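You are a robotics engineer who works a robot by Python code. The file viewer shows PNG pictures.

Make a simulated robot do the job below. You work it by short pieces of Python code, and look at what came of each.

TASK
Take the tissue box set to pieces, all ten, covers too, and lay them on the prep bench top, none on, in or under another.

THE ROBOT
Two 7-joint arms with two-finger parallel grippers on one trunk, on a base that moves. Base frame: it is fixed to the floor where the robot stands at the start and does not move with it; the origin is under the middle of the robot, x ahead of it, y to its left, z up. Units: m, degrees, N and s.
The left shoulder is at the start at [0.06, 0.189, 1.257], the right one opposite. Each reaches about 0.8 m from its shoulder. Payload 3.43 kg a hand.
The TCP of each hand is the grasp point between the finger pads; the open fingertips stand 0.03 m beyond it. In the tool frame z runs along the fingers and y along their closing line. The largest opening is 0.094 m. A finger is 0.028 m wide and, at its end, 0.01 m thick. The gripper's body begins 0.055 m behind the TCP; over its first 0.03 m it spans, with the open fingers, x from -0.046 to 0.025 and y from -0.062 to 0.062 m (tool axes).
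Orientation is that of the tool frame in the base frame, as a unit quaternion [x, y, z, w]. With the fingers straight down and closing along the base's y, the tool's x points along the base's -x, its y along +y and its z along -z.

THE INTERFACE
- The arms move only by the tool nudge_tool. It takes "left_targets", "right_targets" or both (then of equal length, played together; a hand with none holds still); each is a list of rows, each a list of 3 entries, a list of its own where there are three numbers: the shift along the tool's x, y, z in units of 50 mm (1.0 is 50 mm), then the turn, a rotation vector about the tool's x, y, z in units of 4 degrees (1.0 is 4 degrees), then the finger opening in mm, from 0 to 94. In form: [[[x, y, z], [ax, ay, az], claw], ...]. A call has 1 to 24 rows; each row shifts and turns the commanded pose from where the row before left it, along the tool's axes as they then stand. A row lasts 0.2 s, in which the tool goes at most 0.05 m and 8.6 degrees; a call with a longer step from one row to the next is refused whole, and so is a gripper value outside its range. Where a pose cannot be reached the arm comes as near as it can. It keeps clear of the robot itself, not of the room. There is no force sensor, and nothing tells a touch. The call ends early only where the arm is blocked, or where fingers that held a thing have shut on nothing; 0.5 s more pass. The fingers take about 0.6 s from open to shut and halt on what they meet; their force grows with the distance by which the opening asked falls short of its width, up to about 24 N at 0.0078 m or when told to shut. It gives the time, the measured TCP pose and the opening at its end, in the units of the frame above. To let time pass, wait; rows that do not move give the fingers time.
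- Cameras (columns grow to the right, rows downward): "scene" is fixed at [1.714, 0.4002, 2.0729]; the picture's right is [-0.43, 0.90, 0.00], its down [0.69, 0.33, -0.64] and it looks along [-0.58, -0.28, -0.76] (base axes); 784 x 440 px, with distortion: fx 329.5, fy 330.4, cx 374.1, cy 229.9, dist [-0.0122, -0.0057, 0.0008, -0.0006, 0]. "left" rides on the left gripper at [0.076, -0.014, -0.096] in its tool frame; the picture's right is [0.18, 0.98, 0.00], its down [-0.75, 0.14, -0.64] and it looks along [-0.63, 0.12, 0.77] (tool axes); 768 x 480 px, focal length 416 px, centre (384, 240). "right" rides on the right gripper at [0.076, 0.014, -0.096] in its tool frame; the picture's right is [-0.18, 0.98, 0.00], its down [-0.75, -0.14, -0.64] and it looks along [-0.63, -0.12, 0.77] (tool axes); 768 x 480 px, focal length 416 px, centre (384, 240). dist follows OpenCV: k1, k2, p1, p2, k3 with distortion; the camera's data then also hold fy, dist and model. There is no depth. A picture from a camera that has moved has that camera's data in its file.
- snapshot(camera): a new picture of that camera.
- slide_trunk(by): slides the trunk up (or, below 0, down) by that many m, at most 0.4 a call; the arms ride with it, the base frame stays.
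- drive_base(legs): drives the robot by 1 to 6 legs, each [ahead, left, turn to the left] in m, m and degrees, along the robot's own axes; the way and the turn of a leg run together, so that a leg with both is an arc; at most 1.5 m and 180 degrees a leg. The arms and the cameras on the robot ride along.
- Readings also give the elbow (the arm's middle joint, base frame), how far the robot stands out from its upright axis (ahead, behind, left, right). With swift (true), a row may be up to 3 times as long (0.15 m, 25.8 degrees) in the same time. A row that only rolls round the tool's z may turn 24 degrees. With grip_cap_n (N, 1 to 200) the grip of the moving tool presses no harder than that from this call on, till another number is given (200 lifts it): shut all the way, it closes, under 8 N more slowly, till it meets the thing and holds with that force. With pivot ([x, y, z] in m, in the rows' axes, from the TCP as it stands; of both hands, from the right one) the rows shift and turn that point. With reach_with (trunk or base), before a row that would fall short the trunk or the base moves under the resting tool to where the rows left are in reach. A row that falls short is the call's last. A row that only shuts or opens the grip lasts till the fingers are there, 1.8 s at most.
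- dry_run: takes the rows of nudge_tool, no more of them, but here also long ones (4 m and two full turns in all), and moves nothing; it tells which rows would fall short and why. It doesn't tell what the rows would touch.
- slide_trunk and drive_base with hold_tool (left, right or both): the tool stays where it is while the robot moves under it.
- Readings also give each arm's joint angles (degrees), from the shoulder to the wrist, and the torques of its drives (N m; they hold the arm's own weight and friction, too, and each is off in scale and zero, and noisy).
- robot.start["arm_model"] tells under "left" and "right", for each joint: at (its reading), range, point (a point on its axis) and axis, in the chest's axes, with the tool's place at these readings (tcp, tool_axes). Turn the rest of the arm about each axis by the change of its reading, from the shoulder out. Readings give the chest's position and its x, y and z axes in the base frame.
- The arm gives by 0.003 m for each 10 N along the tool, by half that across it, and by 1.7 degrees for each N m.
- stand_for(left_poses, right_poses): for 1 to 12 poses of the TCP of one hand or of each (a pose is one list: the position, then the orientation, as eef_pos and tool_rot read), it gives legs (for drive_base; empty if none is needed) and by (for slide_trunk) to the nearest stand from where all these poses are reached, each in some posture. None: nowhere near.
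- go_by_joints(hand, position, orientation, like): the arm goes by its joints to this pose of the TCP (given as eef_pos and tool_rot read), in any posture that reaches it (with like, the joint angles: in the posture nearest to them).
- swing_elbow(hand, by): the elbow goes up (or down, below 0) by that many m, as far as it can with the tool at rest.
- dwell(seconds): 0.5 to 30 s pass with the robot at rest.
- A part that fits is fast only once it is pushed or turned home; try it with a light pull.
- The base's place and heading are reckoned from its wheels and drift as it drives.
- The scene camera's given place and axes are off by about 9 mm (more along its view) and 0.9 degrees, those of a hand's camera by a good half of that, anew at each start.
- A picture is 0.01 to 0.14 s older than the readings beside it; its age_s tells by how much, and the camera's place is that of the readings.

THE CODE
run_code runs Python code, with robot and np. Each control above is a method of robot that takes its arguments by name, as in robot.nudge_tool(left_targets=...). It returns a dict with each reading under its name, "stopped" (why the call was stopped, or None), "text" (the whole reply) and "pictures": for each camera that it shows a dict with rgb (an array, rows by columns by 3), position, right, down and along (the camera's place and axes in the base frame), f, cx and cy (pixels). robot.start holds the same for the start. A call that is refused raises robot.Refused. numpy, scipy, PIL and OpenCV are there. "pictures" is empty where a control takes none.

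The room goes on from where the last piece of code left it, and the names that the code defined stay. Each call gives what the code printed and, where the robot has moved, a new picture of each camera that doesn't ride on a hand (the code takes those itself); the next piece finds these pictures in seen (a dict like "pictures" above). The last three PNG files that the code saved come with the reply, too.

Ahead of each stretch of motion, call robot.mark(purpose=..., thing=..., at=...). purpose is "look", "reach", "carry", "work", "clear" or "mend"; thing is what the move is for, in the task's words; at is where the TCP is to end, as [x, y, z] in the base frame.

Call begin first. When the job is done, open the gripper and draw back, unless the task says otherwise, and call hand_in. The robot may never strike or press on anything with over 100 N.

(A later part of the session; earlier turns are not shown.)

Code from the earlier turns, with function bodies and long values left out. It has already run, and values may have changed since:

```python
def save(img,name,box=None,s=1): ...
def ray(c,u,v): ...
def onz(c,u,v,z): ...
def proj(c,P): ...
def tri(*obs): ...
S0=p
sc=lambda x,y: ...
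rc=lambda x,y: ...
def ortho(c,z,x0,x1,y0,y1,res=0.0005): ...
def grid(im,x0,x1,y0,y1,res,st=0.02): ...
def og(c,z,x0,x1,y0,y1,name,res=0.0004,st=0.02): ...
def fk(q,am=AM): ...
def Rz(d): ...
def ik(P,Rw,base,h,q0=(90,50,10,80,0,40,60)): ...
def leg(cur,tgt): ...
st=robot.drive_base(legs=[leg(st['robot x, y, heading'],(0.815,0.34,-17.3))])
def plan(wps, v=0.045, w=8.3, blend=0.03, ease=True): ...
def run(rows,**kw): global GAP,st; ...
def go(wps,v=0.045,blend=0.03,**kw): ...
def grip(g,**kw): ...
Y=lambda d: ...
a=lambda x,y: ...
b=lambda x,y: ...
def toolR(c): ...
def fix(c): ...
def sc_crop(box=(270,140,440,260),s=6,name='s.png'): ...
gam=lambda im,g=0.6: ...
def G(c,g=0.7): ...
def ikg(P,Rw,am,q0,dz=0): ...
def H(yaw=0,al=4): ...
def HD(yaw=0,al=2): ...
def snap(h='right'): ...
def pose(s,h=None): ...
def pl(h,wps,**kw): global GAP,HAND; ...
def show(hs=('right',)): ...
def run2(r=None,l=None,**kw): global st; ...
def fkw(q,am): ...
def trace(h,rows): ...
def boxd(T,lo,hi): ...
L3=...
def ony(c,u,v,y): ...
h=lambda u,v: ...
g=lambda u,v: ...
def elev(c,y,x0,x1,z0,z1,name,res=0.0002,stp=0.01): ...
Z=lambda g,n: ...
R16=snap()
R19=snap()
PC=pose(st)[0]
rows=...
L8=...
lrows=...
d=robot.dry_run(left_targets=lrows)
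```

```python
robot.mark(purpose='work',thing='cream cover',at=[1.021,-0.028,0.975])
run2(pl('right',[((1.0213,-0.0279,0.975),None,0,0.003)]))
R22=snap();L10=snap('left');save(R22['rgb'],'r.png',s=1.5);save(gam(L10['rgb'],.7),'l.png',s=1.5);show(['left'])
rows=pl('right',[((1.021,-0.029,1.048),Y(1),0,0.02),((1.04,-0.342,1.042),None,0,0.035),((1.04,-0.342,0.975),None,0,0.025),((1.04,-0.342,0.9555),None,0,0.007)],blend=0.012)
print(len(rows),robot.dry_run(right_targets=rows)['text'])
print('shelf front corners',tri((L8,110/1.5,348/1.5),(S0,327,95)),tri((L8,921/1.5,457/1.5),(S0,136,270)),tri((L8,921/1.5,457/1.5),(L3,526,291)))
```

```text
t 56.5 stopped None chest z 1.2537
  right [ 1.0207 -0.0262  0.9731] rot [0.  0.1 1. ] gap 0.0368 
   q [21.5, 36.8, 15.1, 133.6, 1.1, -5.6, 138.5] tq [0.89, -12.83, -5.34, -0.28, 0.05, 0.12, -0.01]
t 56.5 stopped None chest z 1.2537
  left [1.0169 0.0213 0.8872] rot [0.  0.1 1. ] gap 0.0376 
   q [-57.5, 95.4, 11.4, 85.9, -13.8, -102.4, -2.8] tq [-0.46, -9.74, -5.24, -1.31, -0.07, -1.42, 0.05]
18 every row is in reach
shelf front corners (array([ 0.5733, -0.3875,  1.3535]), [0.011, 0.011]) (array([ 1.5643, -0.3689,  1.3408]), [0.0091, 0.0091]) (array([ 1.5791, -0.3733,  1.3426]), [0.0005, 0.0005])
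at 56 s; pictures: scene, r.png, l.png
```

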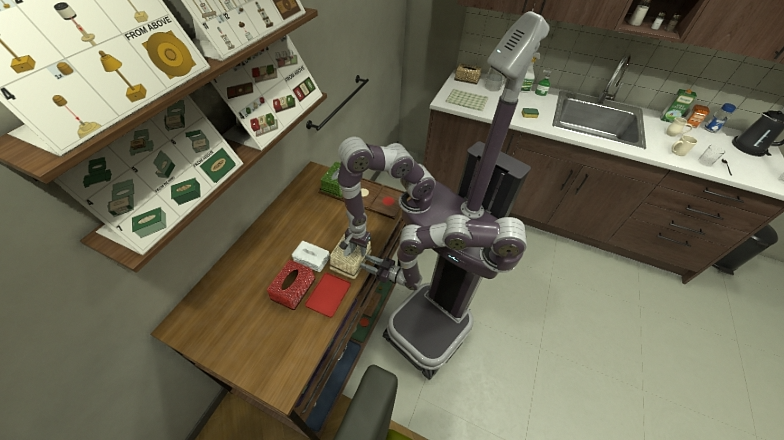

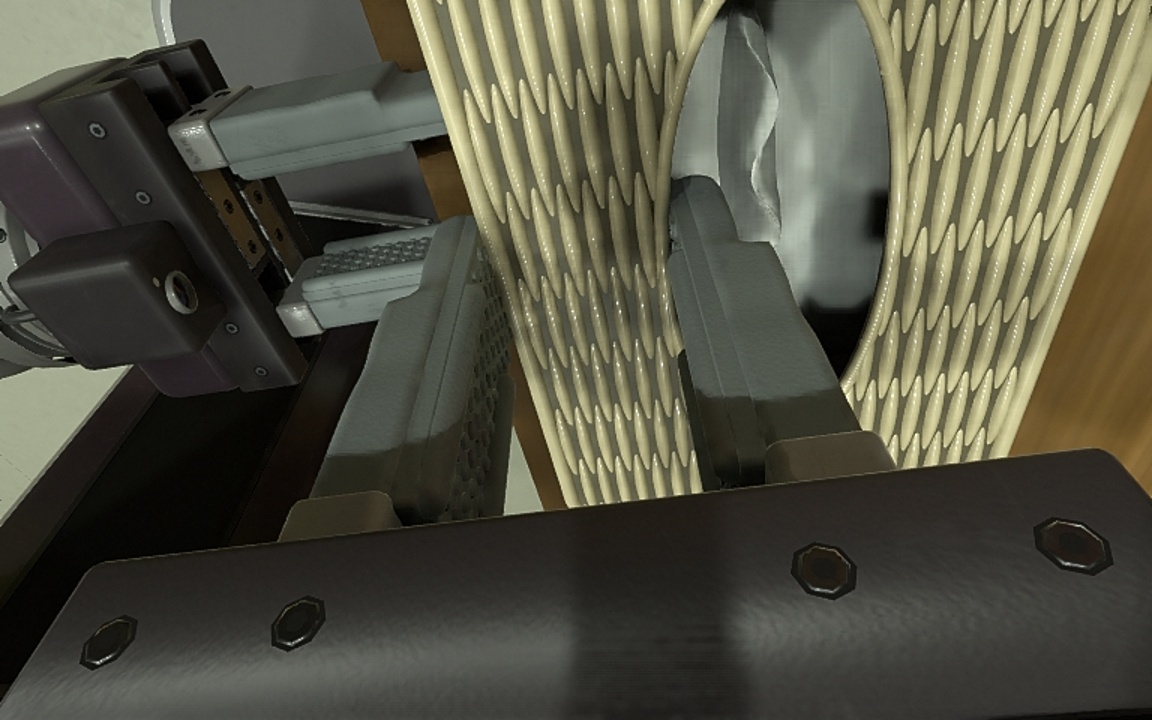

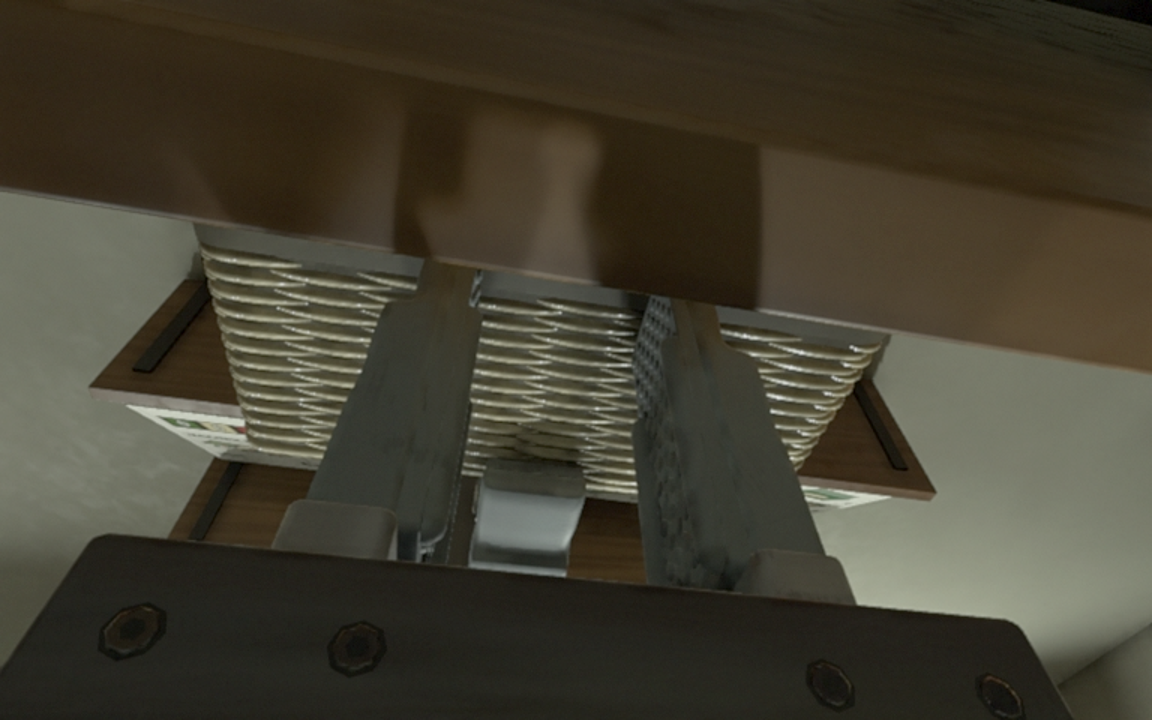

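```python
lrows=Z(36,3)+pl('left',[((1.017,0.03,0.892),None,36,0.008),((1.03,0.07,0.90),HD(1,0),36,0.016)],blend=0.01)
print(len(lrows),robot.dry_run(left_targets=lrows)['text'])
robot.mark(purpose='carry',thing='cream cover',at=[1.04,-0.342,0.9555])
run2(rows,lrows)
R23=snap();save(R23['rgb'],'r.png',s=1.5);sc_crop((250,190,400,330),6)
```

```text
7 every row is in reach
t 60.3 stopped None chest z 1.2539
  right [ 1.0386 -0.3425  0.9561] rot [ 0.3 -0.1  0.9] gap 0.0368 
   q [48.1, 70.8, -3.4, 69.4, 0.3, 43.4, 112.7] tq [1.22, -16.81, -8.41, -4.21, -0.16, -0.14, 0.16]
  left [1.029  0.0701 0.9013] rot [0.1 0.2 1. ] gap 0.0376 
   q [-51.3, 91.8, 16.5, 93.1, -21.0, -110.1, -7.3] tq [-0.18, -9.07, -4.59, -0.09, -0.13, -1.48, 0.06]
at 60 s; pictures: scene, r.png, s.png
```

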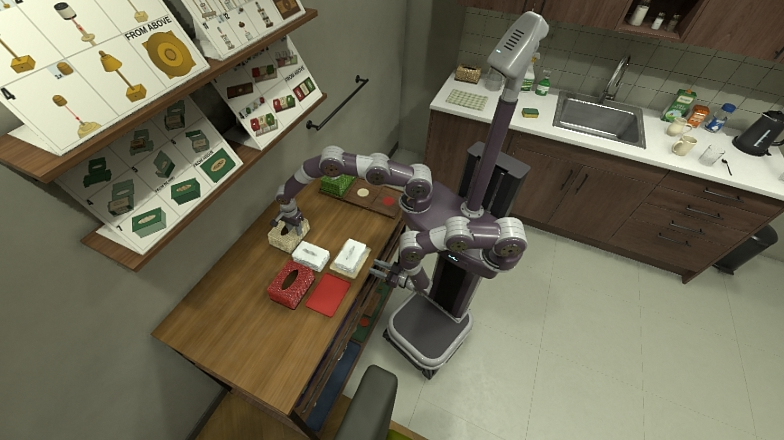

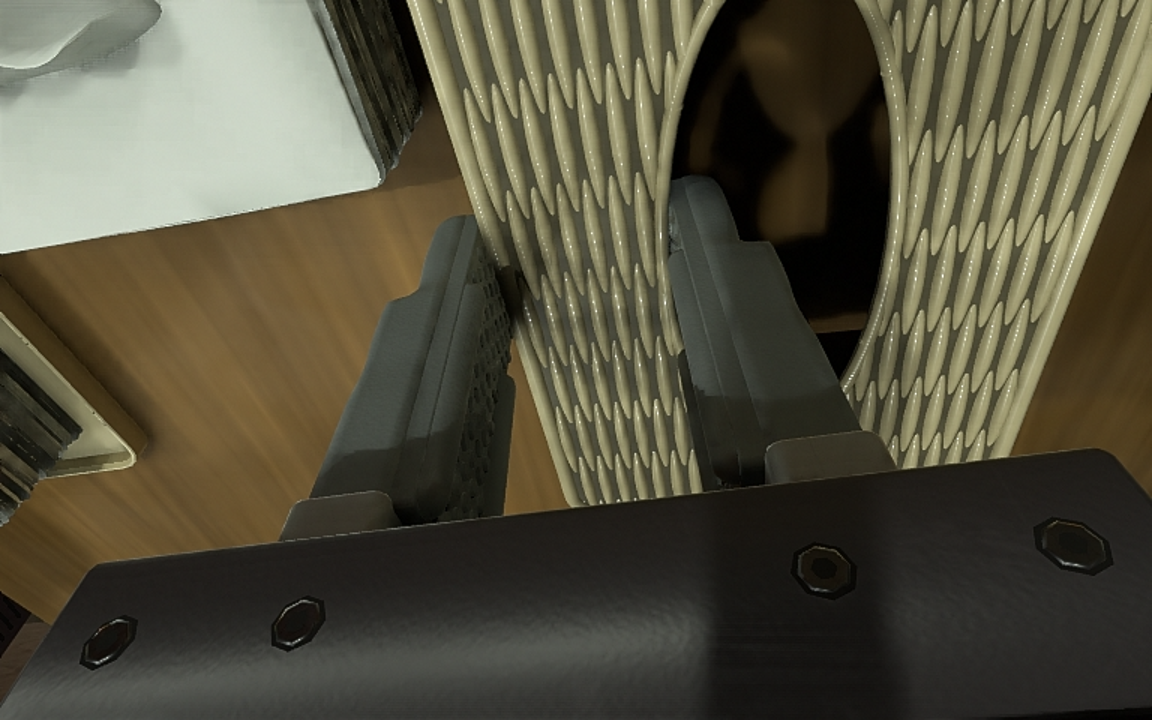

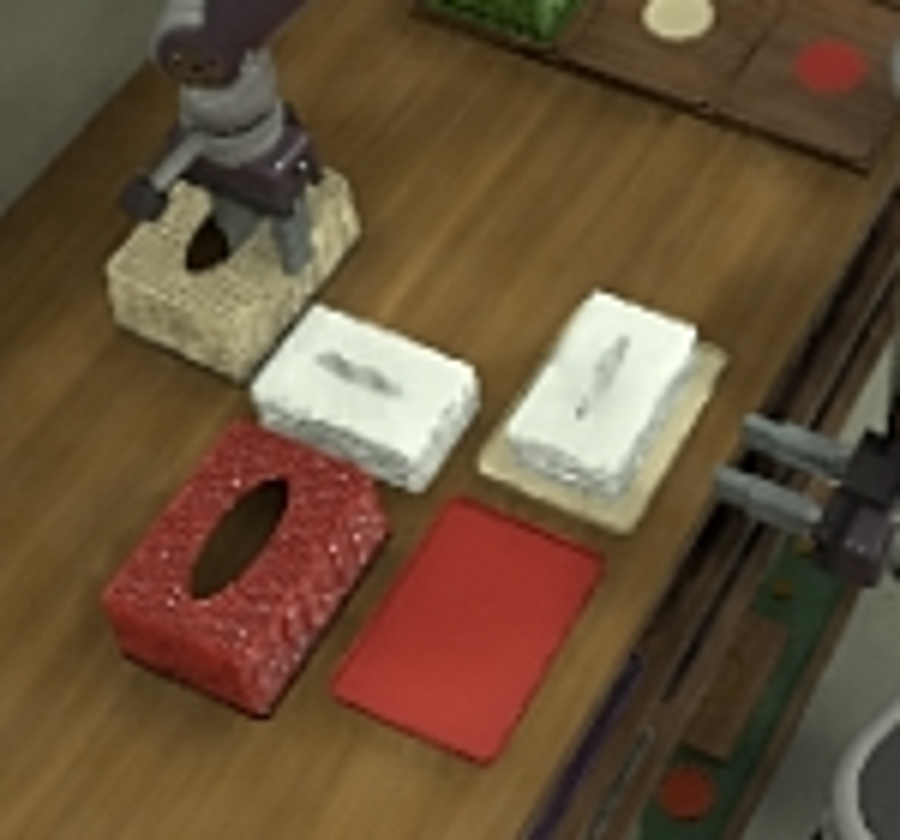

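```python
robot.mark(purpose='clear',thing='cream cover',at=[1.039,-0.342,1.0])
run2([[[0,0,0],[0,0,0],52]])
robot.mark(purpose='reach',thing='tissue pack of the cream box',at=[1.019,-0.068,0.912])
run2(pl('right',[((1.039,-0.342,1.0),Y(1),54,0.02),((1.02,-0.085,0.995),Y(1),94,0.04),((1.019,-0.068,0.957),None,94,0.015)],blend=0.015))
R24=snap();save(R24['rgb'],'r.png',s=2);og(R24,0.912,0.9,1.13,-0.2,0.04,'a.png',0.0003,0.01)
```

```text
t 61.1 stopped None chest z 1.2539
  right [ 1.037  -0.3425  0.953 ] rot [ 0.3 -0.1  0.9] gap 0.0517 
   q [48.2, 70.9, -3.3, 69.6, 0.3, 43.0, 112.6] tq [1.0, -19.6, -9.76, -4.75, -0.04, 0.01, 0.09]
t 64.0 stopped None chest z 1.2542
  right [ 1.0194 -0.0661  0.9592] rot [0.1 0.2 1. ] gap 0.0931 
   q [28.0, 33.4, 26.8, 119.8, -5.2, 0.0, 138.1] tq [1.63, -12.08, -6.63, -1.26, -0.07, -0.05, 0.03]
at 64 s; pictures: scene, r.png, a.png
```

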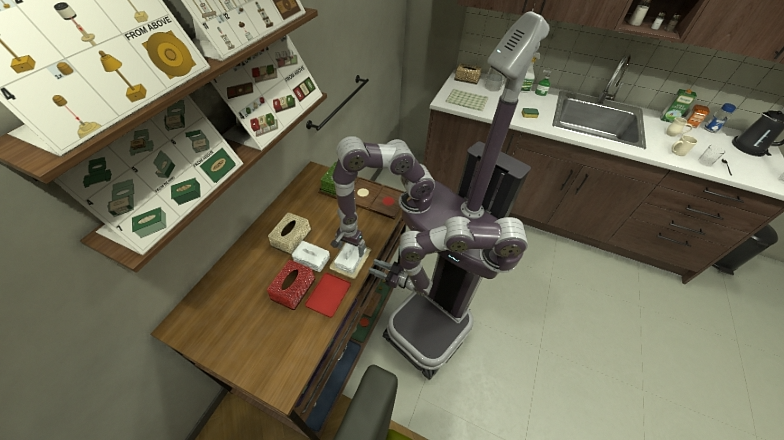

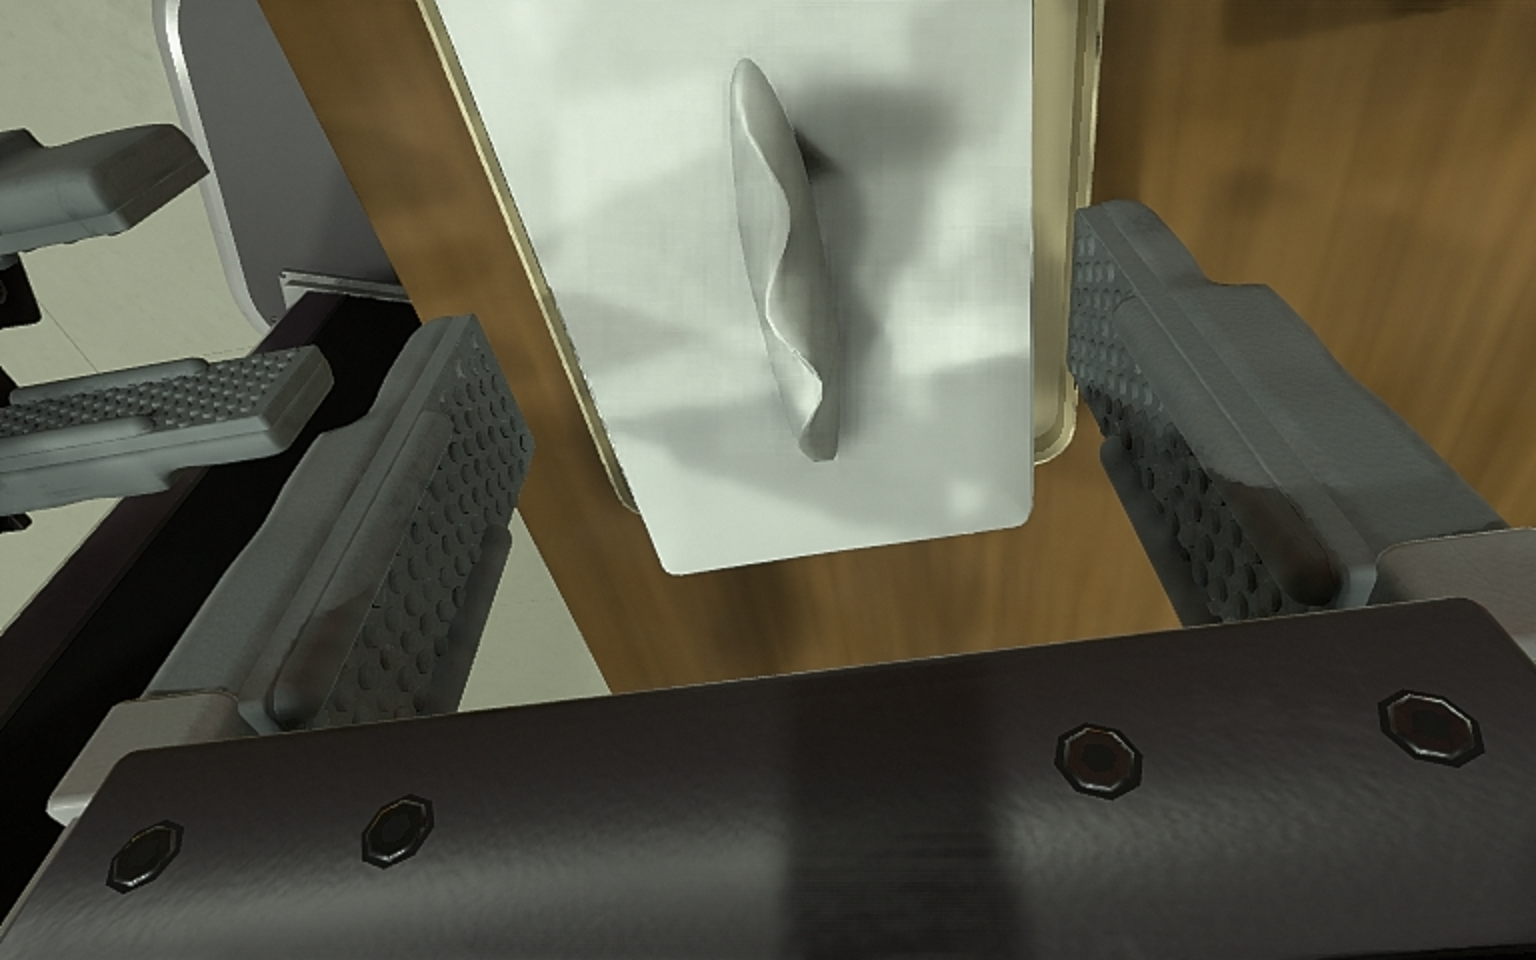

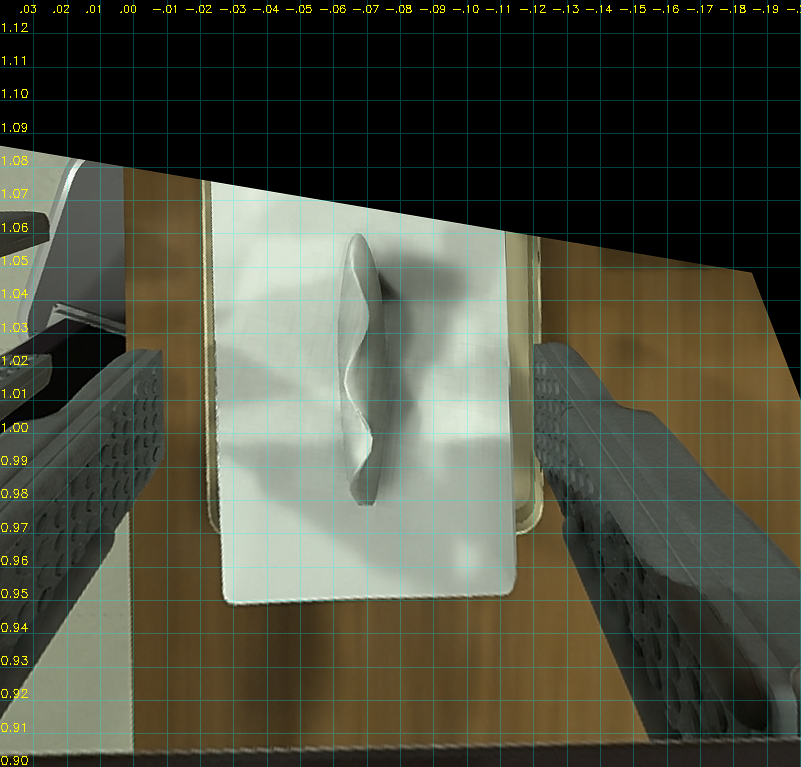

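```python
def intool(c,u,v,dz):
    return (c['R'].T@(onz(c,u,v,c['tcp'][2]+dz)-c['tcp'])).round(4)
E=[intool(R16,*g(*uv),-0.001) for uv in [(178,10),(445,521),(851,0),(810,478)]];print(E)
E2=[intool(R24,*h(*uv),0.912-R24['tcp'][2]) for uv in [(437,0),(660,555),(1031,0),(1034,505)]];print(E2)
def cen(E):
    f=lambda a,b:(a[1]+(b[1]-a[1])*(0-a[0])/(b[0]-a[0]),np.degrees((b[1]-a[1])/(b[0]-a[0])))
    return (np.array(f(E[0],E[1]))+f(E[2],E[3]))/2
dy,da=cen(E2)-cen(E);print(cen(E),cen(E2),dy,da)
if abs(dy)<0.005:
    run2([[[0,dy/.05,0.1],[0,0,da/4],90],[[0,0,0.12],[0,0,0],94]])
    R25=snap();save(R25['rgb'],'r.png',s=2)
```

```text
[array([ 0.0644, -0.0448,  0.0014]), array([-0.0523, -0.0453,  0.0007]), array([0.049 , 0.0449, 0.0013]), array([-0.052 ,  0.0448,  0.0006])]
[array([ 0.0567, -0.0416,  0.0476]), array([-0.0628, -0.0398,  0.0472]), array([0.0405, 0.0458, 0.0473]), array([-0.0627,  0.0482,  0.0469])]
[-1.12218008e-04  1.51105849e-01] [ 0.00299796 -1.09774633] 0.0031101775296943045 -1.2488521740389589
t 64.9 stopped None chest z 1.2542
  right [ 1.0196 -0.0686  0.9466] rot [0.3 0.1 2.4] gap 0.094 
   q [28.5, 35.7, 27.5, 117.9, -5.5, -0.9, 136.6] tq [1.45, -13.03, -6.37, -1.1, -0.03, 0.04, 0.07]
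at 65 s; pictures: scene, r.png
```

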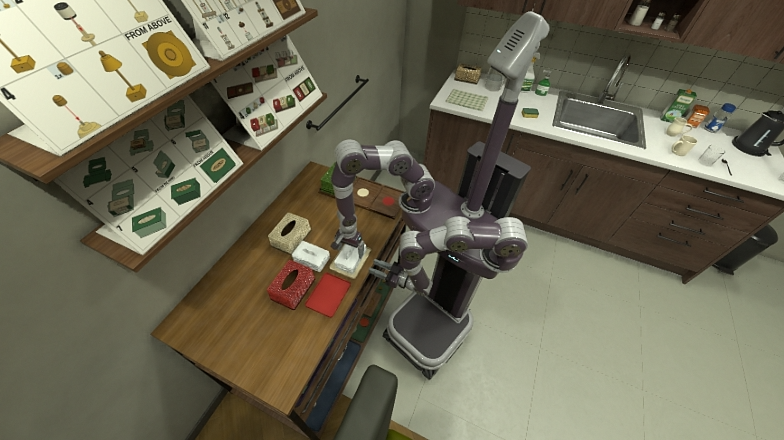

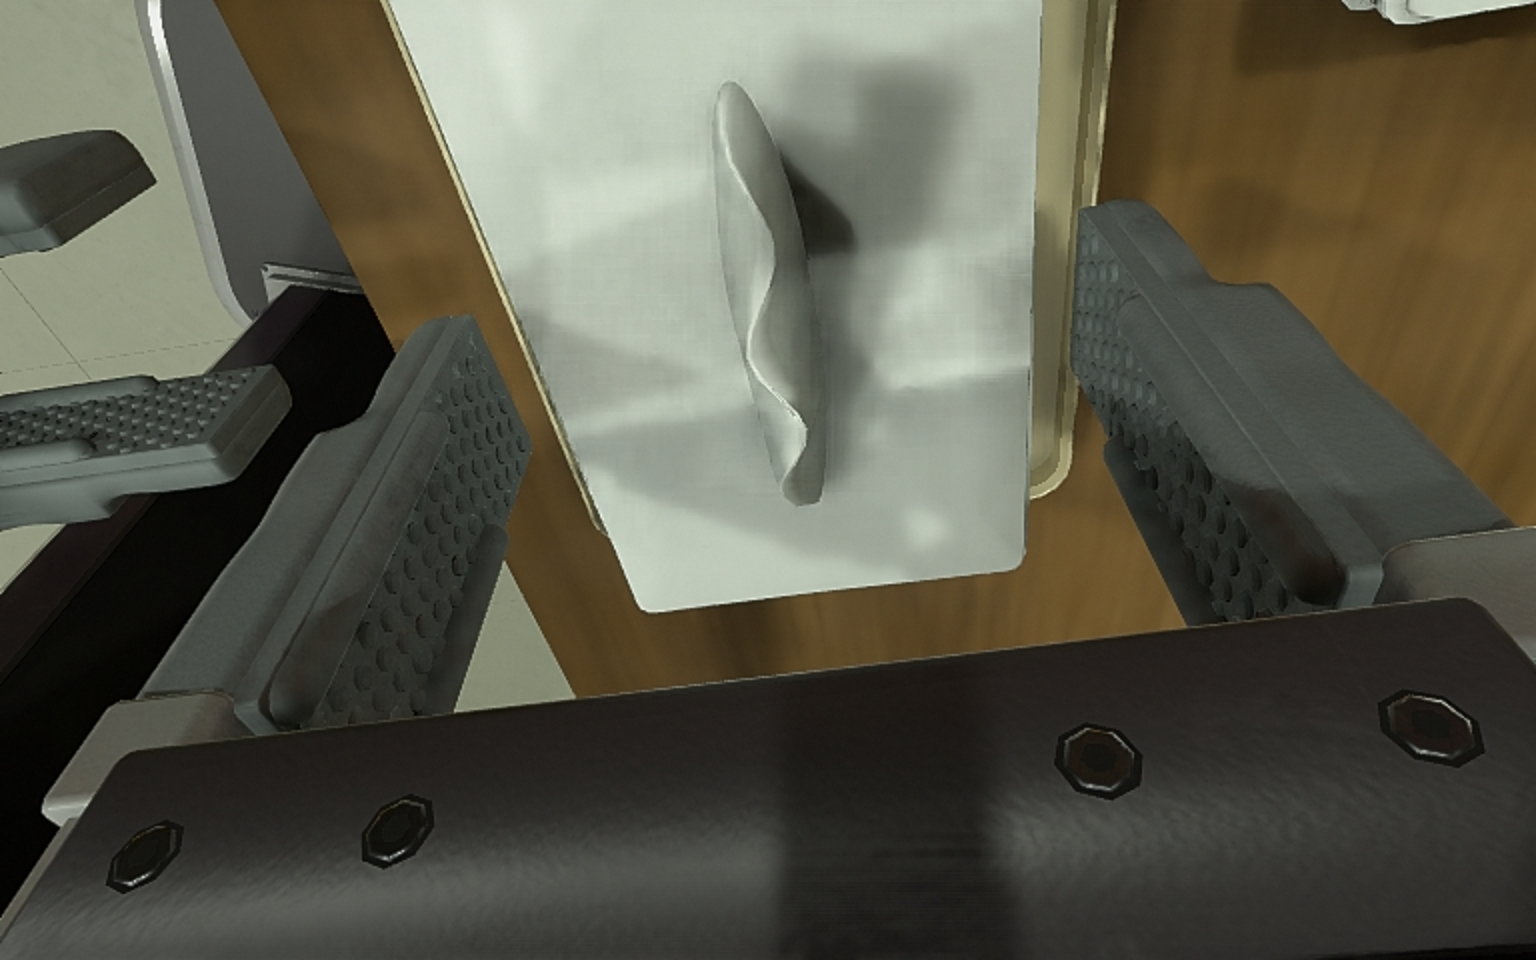

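```python
E2=[intool(R25,*h(*uv),0.9105-R25['tcp'][2]) for uv in [(390,0),(635,595),(1043,0),(1025,545)]]
dy,da=cen(E2)-cen(E);print(dy,da)
if abs(dy)<0.002:
    run2([[[0,dy/.05,0.08],[0,0,0],94]]+[[[0,0,0.15],[0,0,0],94]]*4)
    R26=snap();save(R26['rgb'],'r.png',s=1.5)
```

```text
-4.203336953731082e-05 0.4203678234108362
t 66.3 stopped None chest z 1.2542
  right [ 1.0202 -0.0693  0.914 ] rot [0.3 0.1 2.4] gap 0.0941 
   q [28.4, 40.4, 31.4, 112.3, -0.6, -3.9, 131.8] tq [1.59, -13.72, -6.05, -0.82, -0.05, -0.1, 0.08]
at 66 s; pictures: scene, r.png
```

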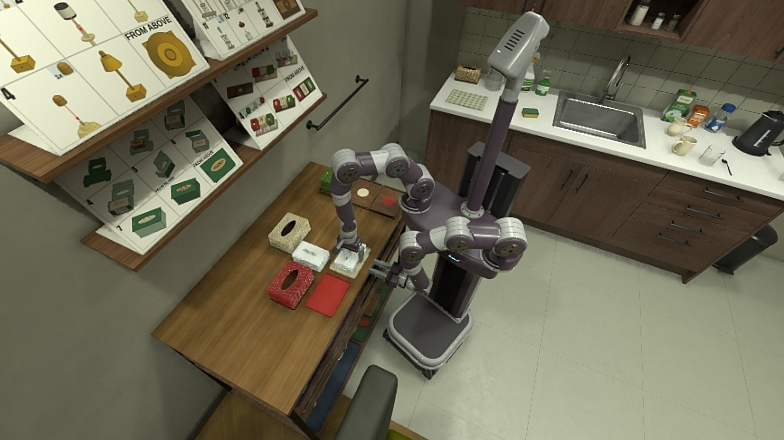

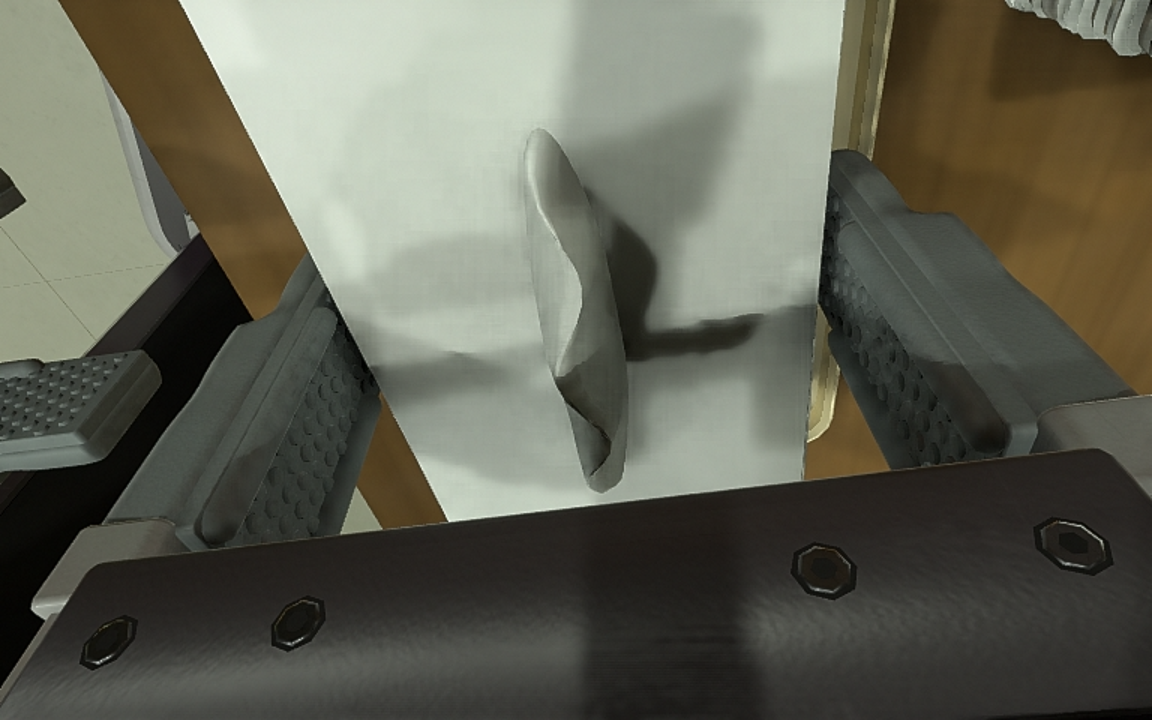

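```python
run2([[[0,0,0],[0,0,0],0]],grip_cap_n=10)
P,_=pose(st)
rows=pl('right',[((P[0],P[1],0.945),None,0,0.015),((0.965,-0.11,0.95),Y(40),0),((0.963,-0.20,0.945),Y(82),0),((0.971,-0.227,0.93),Y(91),0,0.03),((0.971,-0.227,0.911),None,0,0.007)],blend=0.015)
d=robot.dry_run(right_targets=rows);print(len(rows),d['text'])
if 'every row' in d['text'] and st['right_finger_gap']>0.088:
    robot.mark(purpose='carry',thing='tissue pack of the cream box',at=[0.971,-0.227,0.911])
    run2(rows)
    R27=snap();save(R27['rgb'],'r.png',s=1.5);sc_crop((250,190,400,330),6)
```

```text
t 67.1 stopped None chest z 1.2542
  right [ 1.0205 -0.0687  0.9141] rot [0.  0.2 2.4] gap 0.0921 
   q [28.4, 40.2, 31.6, 112.4, 0.1, -4.2, 131.1] tq [1.58, -12.85, -6.85, -1.5, 0.22, 0.03, -0.02]
16 every row is in reach
t 70.7 stopped None chest z 1.2542
  right [ 0.968  -0.2264  0.9118] rot [ 0.1 -0.5 90.6] gap 0.0922 
   q [50.6, 52.3, 18.1, 95.5, 1.3, 14.2, 19.3] tq [1.34, -15.69, -8.36, -2.89, 0.07, 0.14, 0.05]
at 71 s; pictures: scene, r.png, s.png
```

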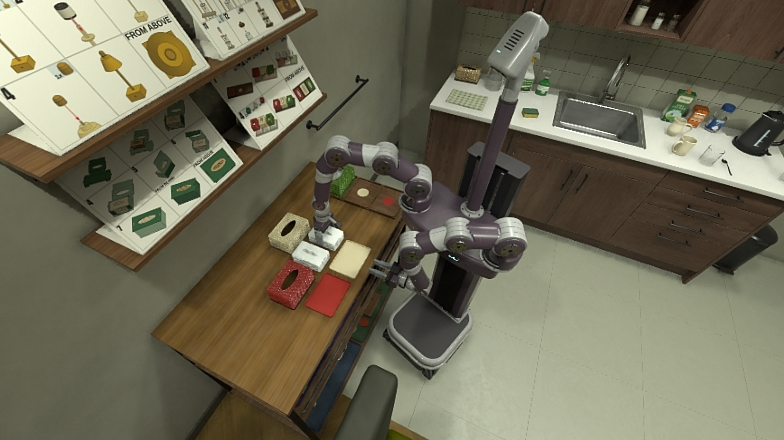

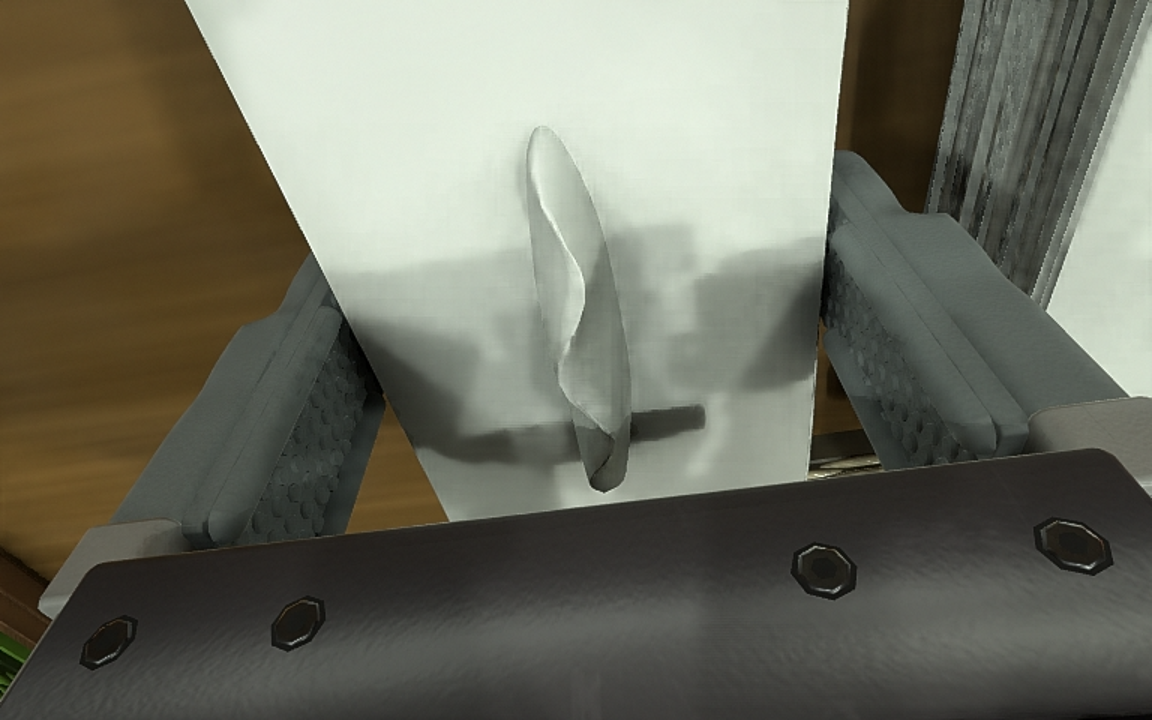

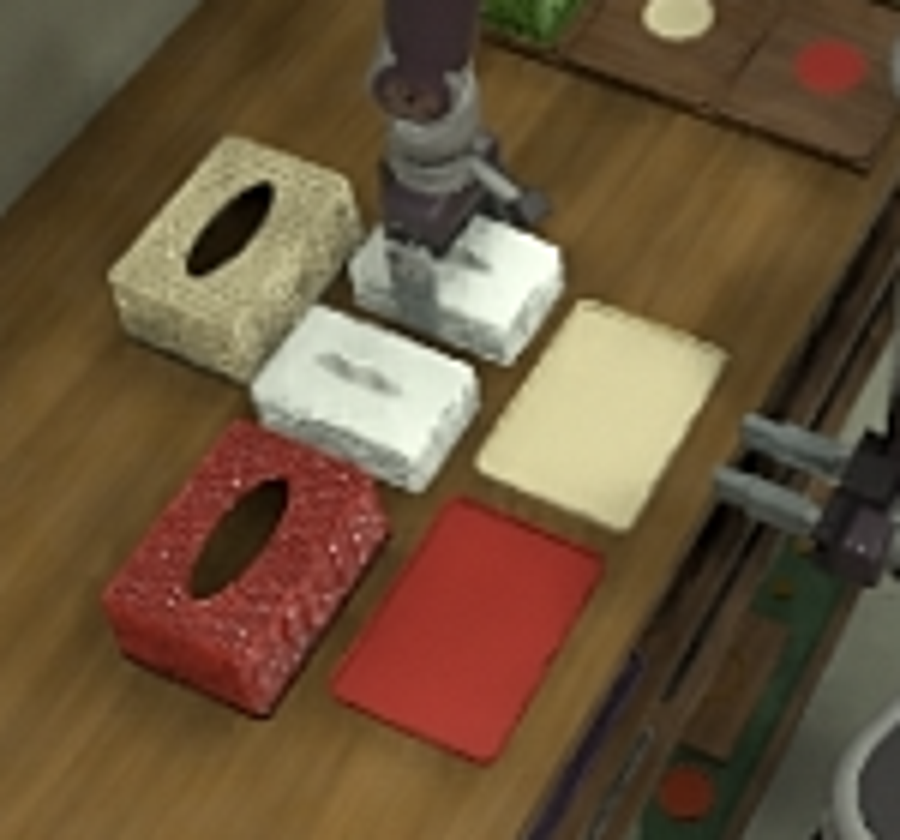

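```python
robot.mark(purpose='clear',thing='tissue pack of the cream box',at=[0.968,-0.226,0.985])
run2([[[0,0,0.025],[0,0,0],0],[[0,0,0],[0,0,0],94],[[0,0,0],[0,0,0],94]])
if st['right_finger_gap']>0.0933:
    P,Rm=pose(st)
    rows=pl('right',[((P[0],P[1],0.99),None,94,0.022),((0.85,-0.315,1.025),Y(1),56)],blend=0.02)
    d=robot.dry_run(right_targets=rows);print(len(rows),d['text'])
    if 'every row' in d['text']:
        robot.mark(purpose='reach',thing='green cover',at=[0.631,-0.318,0.97])
        run2(rows)
        R28=snap()
        if not st['stopped']:
            b=st['robot x, y, heading']
            st=robot.drive_base(legs=[leg(b,(b[0]-0.2,b[1]-0.001,b[2]))]);print(st['robot x, y, heading']);show(['right','left'])
R29=snap();save(R29['rgb'],'r.png',s=1.5);og(R29,0.955,0.52,0.74,-0.45,-0.15,'a.png',0.00025,0.01);og(R28,0.955,0.52,0.74,-0.45,-0.15,'b.png',0.00025,0.01)
```

```text
t 71.6 stopped None chest z 1.2542
  right [ 0.9694 -0.2255  0.9098] rot [-0.1 -0.1 90.6] gap 0.0941 
   q [50.5, 52.5, 18.3, 95.5, 0.8, 13.6, 20.0] tq [1.19, -16.09, -7.89, -2.72, 0.12, 0.1, 0.01]
15 every row is in reach
t 75.1 stopped None chest z 1.2535
  right [ 0.8512 -0.318   1.0234] rot [ 0.3 -0.1  1.3] gap 0.0558 
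   q [68.9, 45.3, 9.9, 88.4, 0.0, 36.6, 91.8] tq [0.9, -17.41, -8.74, -4.13, -0.06, -0.05, 0.0]
[0.6234, 0.3296, -17.8]
t 77.1 stopped None chest z 1.2534
  right [ 0.6497 -0.3219  1.0225] rot [0.2 0.  1.5] gap 0.0558 
   q [68.9, 45.3, 9.9, 88.4, -0.1, 36.5, 91.7] tq [0.56, -17.54, -8.83, -4.18, 0.08, -0.06, 0.07]
  left [0.8278 0.0653 0.9005] rot [0.2 0.2 1.1] gap 0.0376 
   q [-51.3, 93.1, 13.9, 94.8, -21.1, -110.4, -7.4] tq [0.53, -9.23, -4.33, 0.36, -0.22, -1.71, 0.0]
at 77 s; pictures: scene, r.png, a.png, b.png
```

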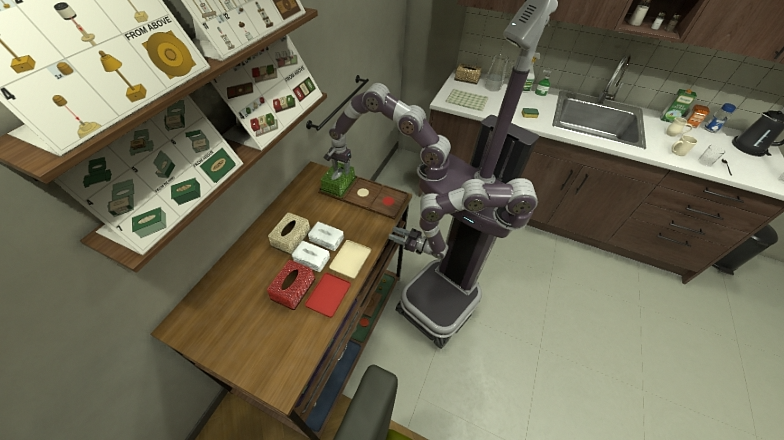

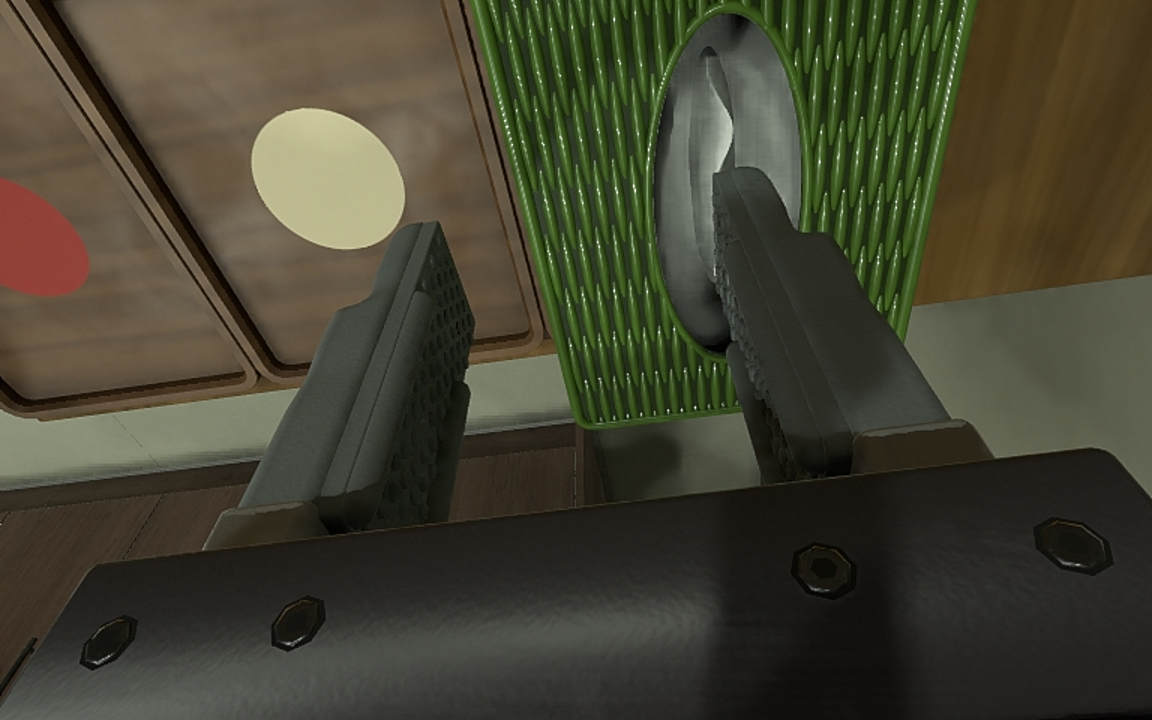

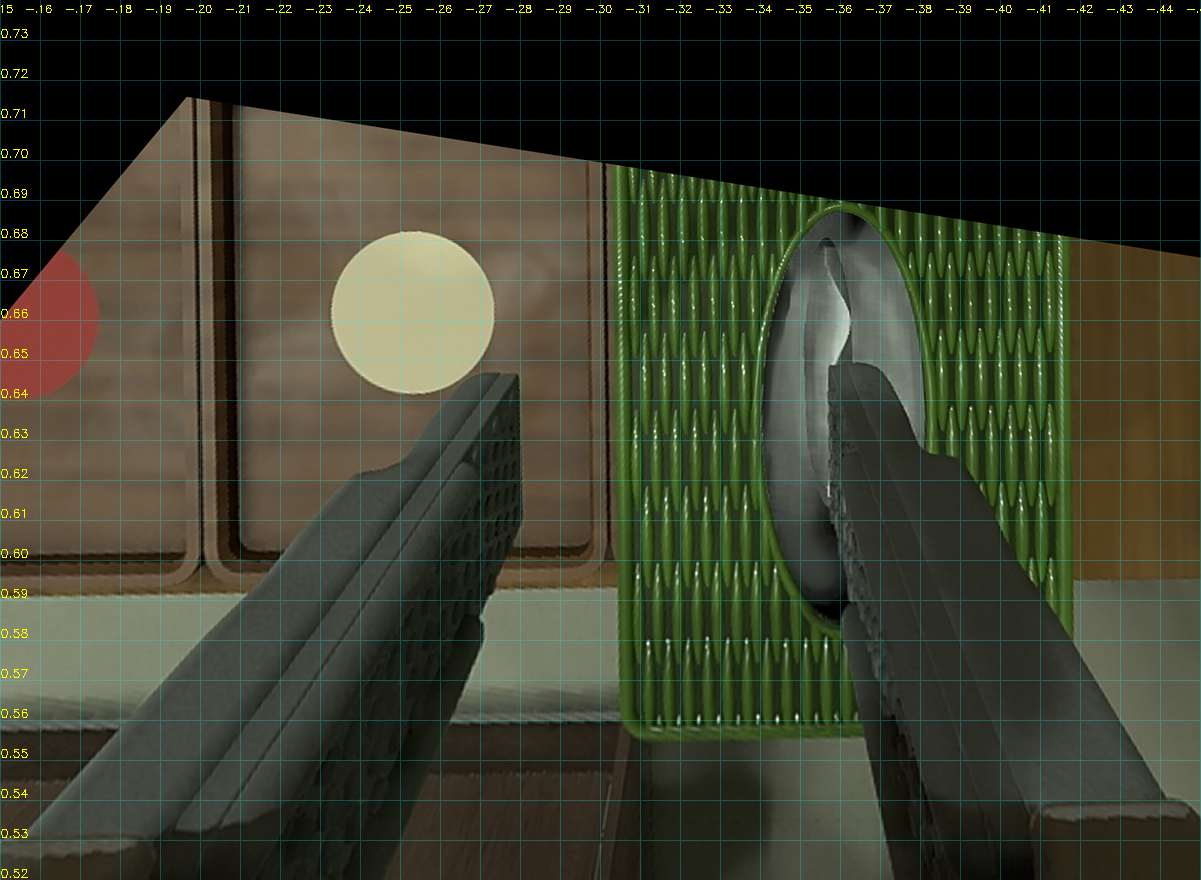

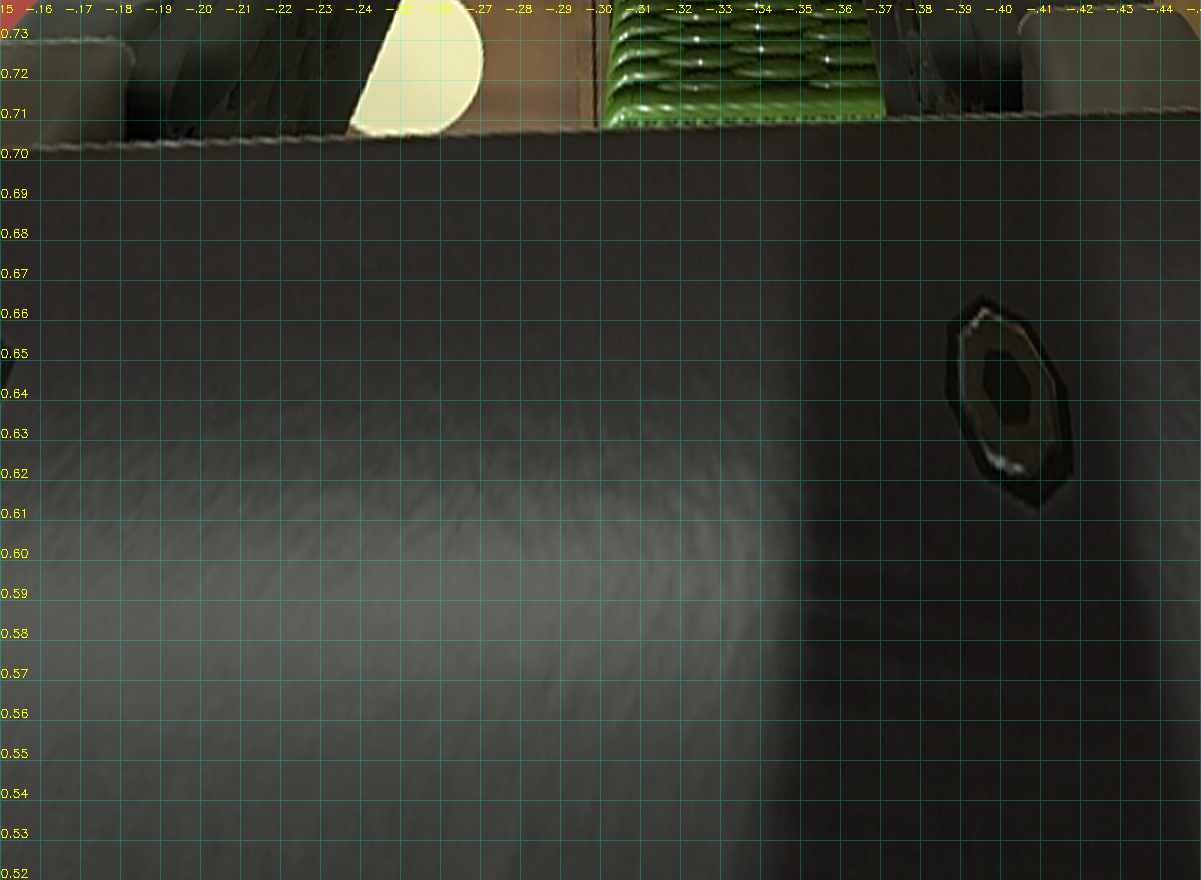

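```python
rows=pl('right',[((0.634,-0.3205,0.997),Y(1),48,0.018),((0.634,-0.3218,0.9695),None,48,0.012)],blend=0.005)
run2(rows+[[[0,0,0],[0,0,0],48],[[0,0,0],[0,0,0],0],[[0,0,0],[0,0,0],0]],grip_cap_n=200)
R30=snap();save(R30['rgb'],'r.png',s=1.5);PG=pose(st)[0]
og(R28,0.87,0.6,1.0,-0.55,0.0,'b.png',0.0005,0.02)
```

```text
t 79.1 stopped None chest z 1.2533
  right [ 0.6344 -0.3238  0.9706] rot [0.3 0.  1. ] gap 0.0374 
   q [70.8, 51.8, 12.0, 84.9, 0.1, 31.4, 90.2] tq [1.27, -17.36, -8.97, -4.16, -0.04, -0.05, 0.02]
at 79 s; pictures: scene, r.png, b.png
```

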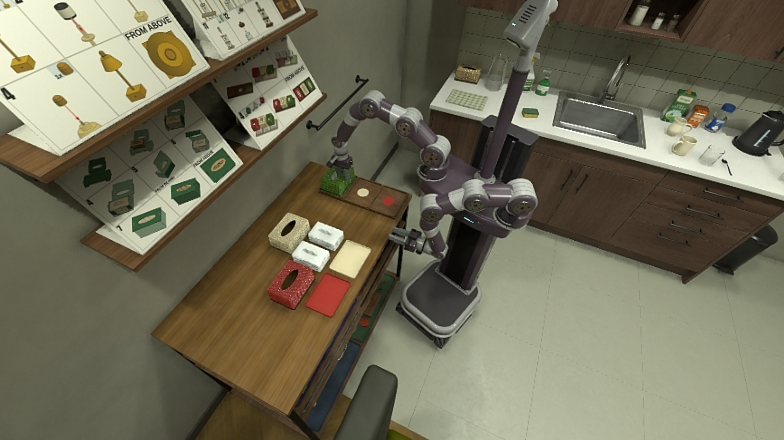

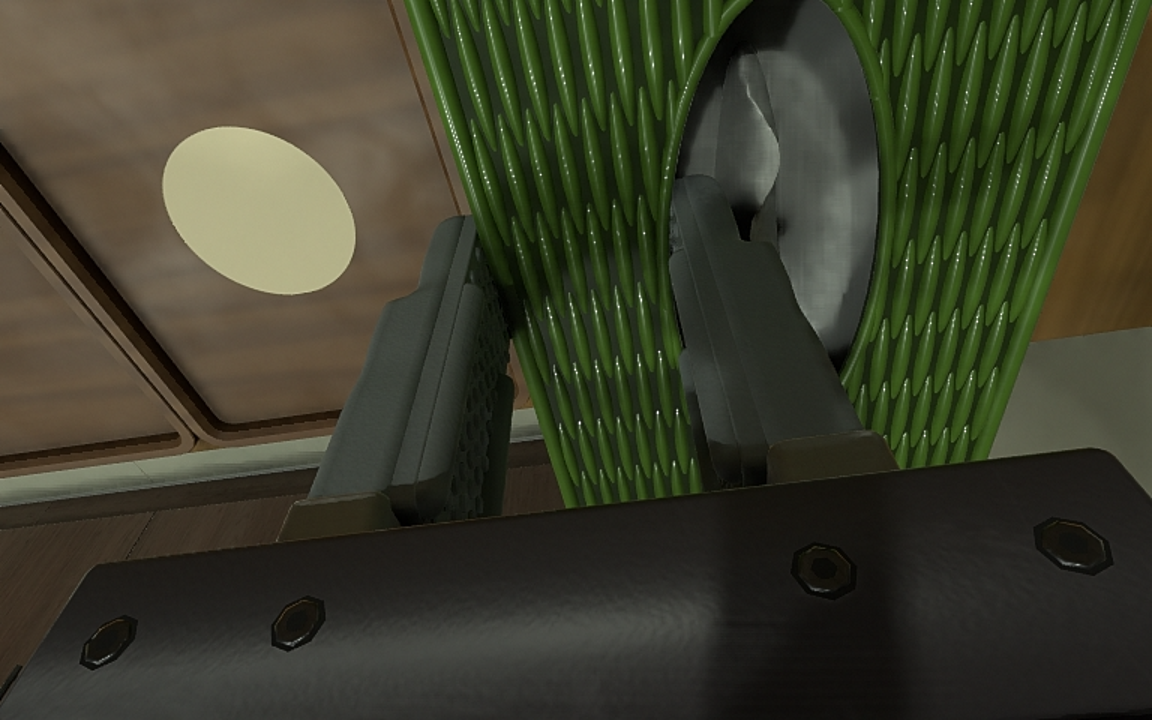

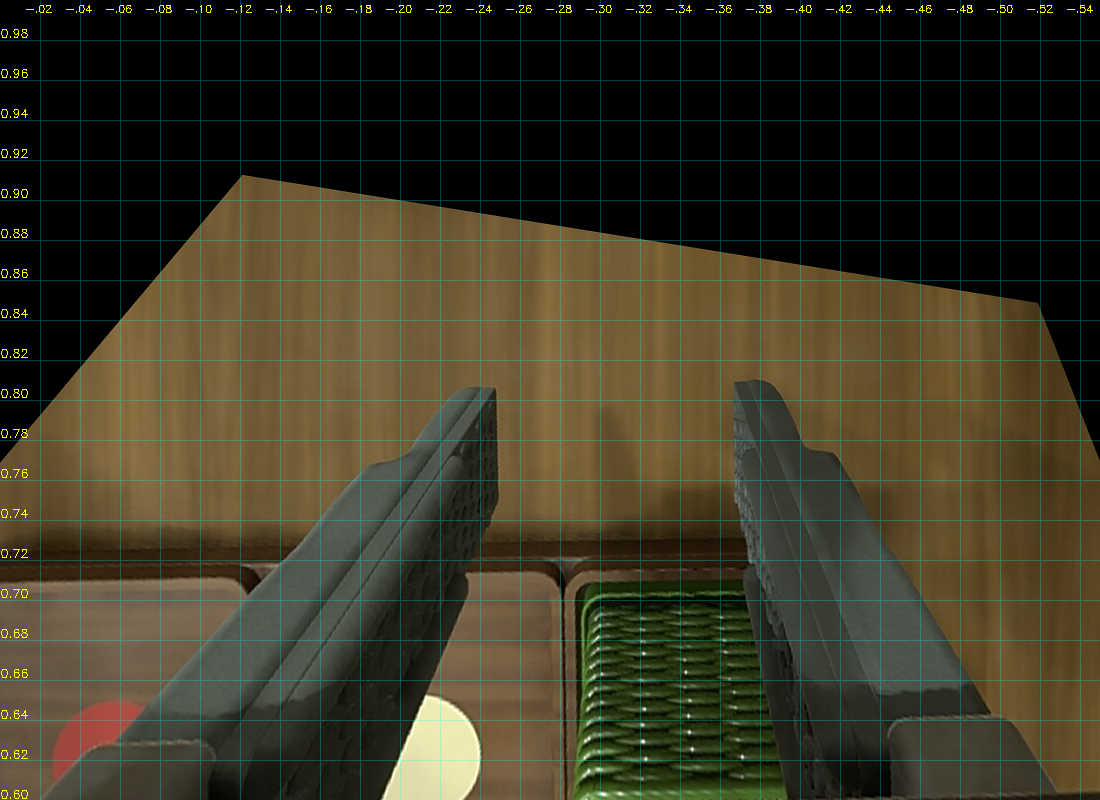

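```python
rows=pl('right',[((PG[0],PG[1]+0.001,1.003),Y(1),0,0.012),((0.831,-0.032,0.995),None,0,0.033),((0.831,-0.032,0.9578),None,0,0.008)],blend=0.012)
d=robot.dry_run(right_targets=rows);print(len(rows),d['text'])
if 'every row' in d['text']:
    robot.mark(purpose='carry',thing='green tissue box (cover, pack and base)',at=[0.831,-0.032,0.958])
    run2(rows)
    R31=snap();L11=snap('left');save(R31['rgb'],'r.png',s=1.5);elev(L11,-0.007,0.71,0.95,0.85,0.97,'e.png');sc_crop((270,160,440,290),6)
```

```text
18 every row is in reach
t 83.2 stopped None chest z 1.2535
  right [ 0.8306 -0.0302  0.9573] rot [-0.1  0.2  1.1] gap 0.0374 
   q [19.7, 21.1, 45.9, 111.4, -10.5, 1.6, 152.0] tq [0.77, -10.39, -7.46, -1.24, 0.06, -0.25, -0.01]
at 83 s; pictures: scene, r.png, e.png, s.png
```

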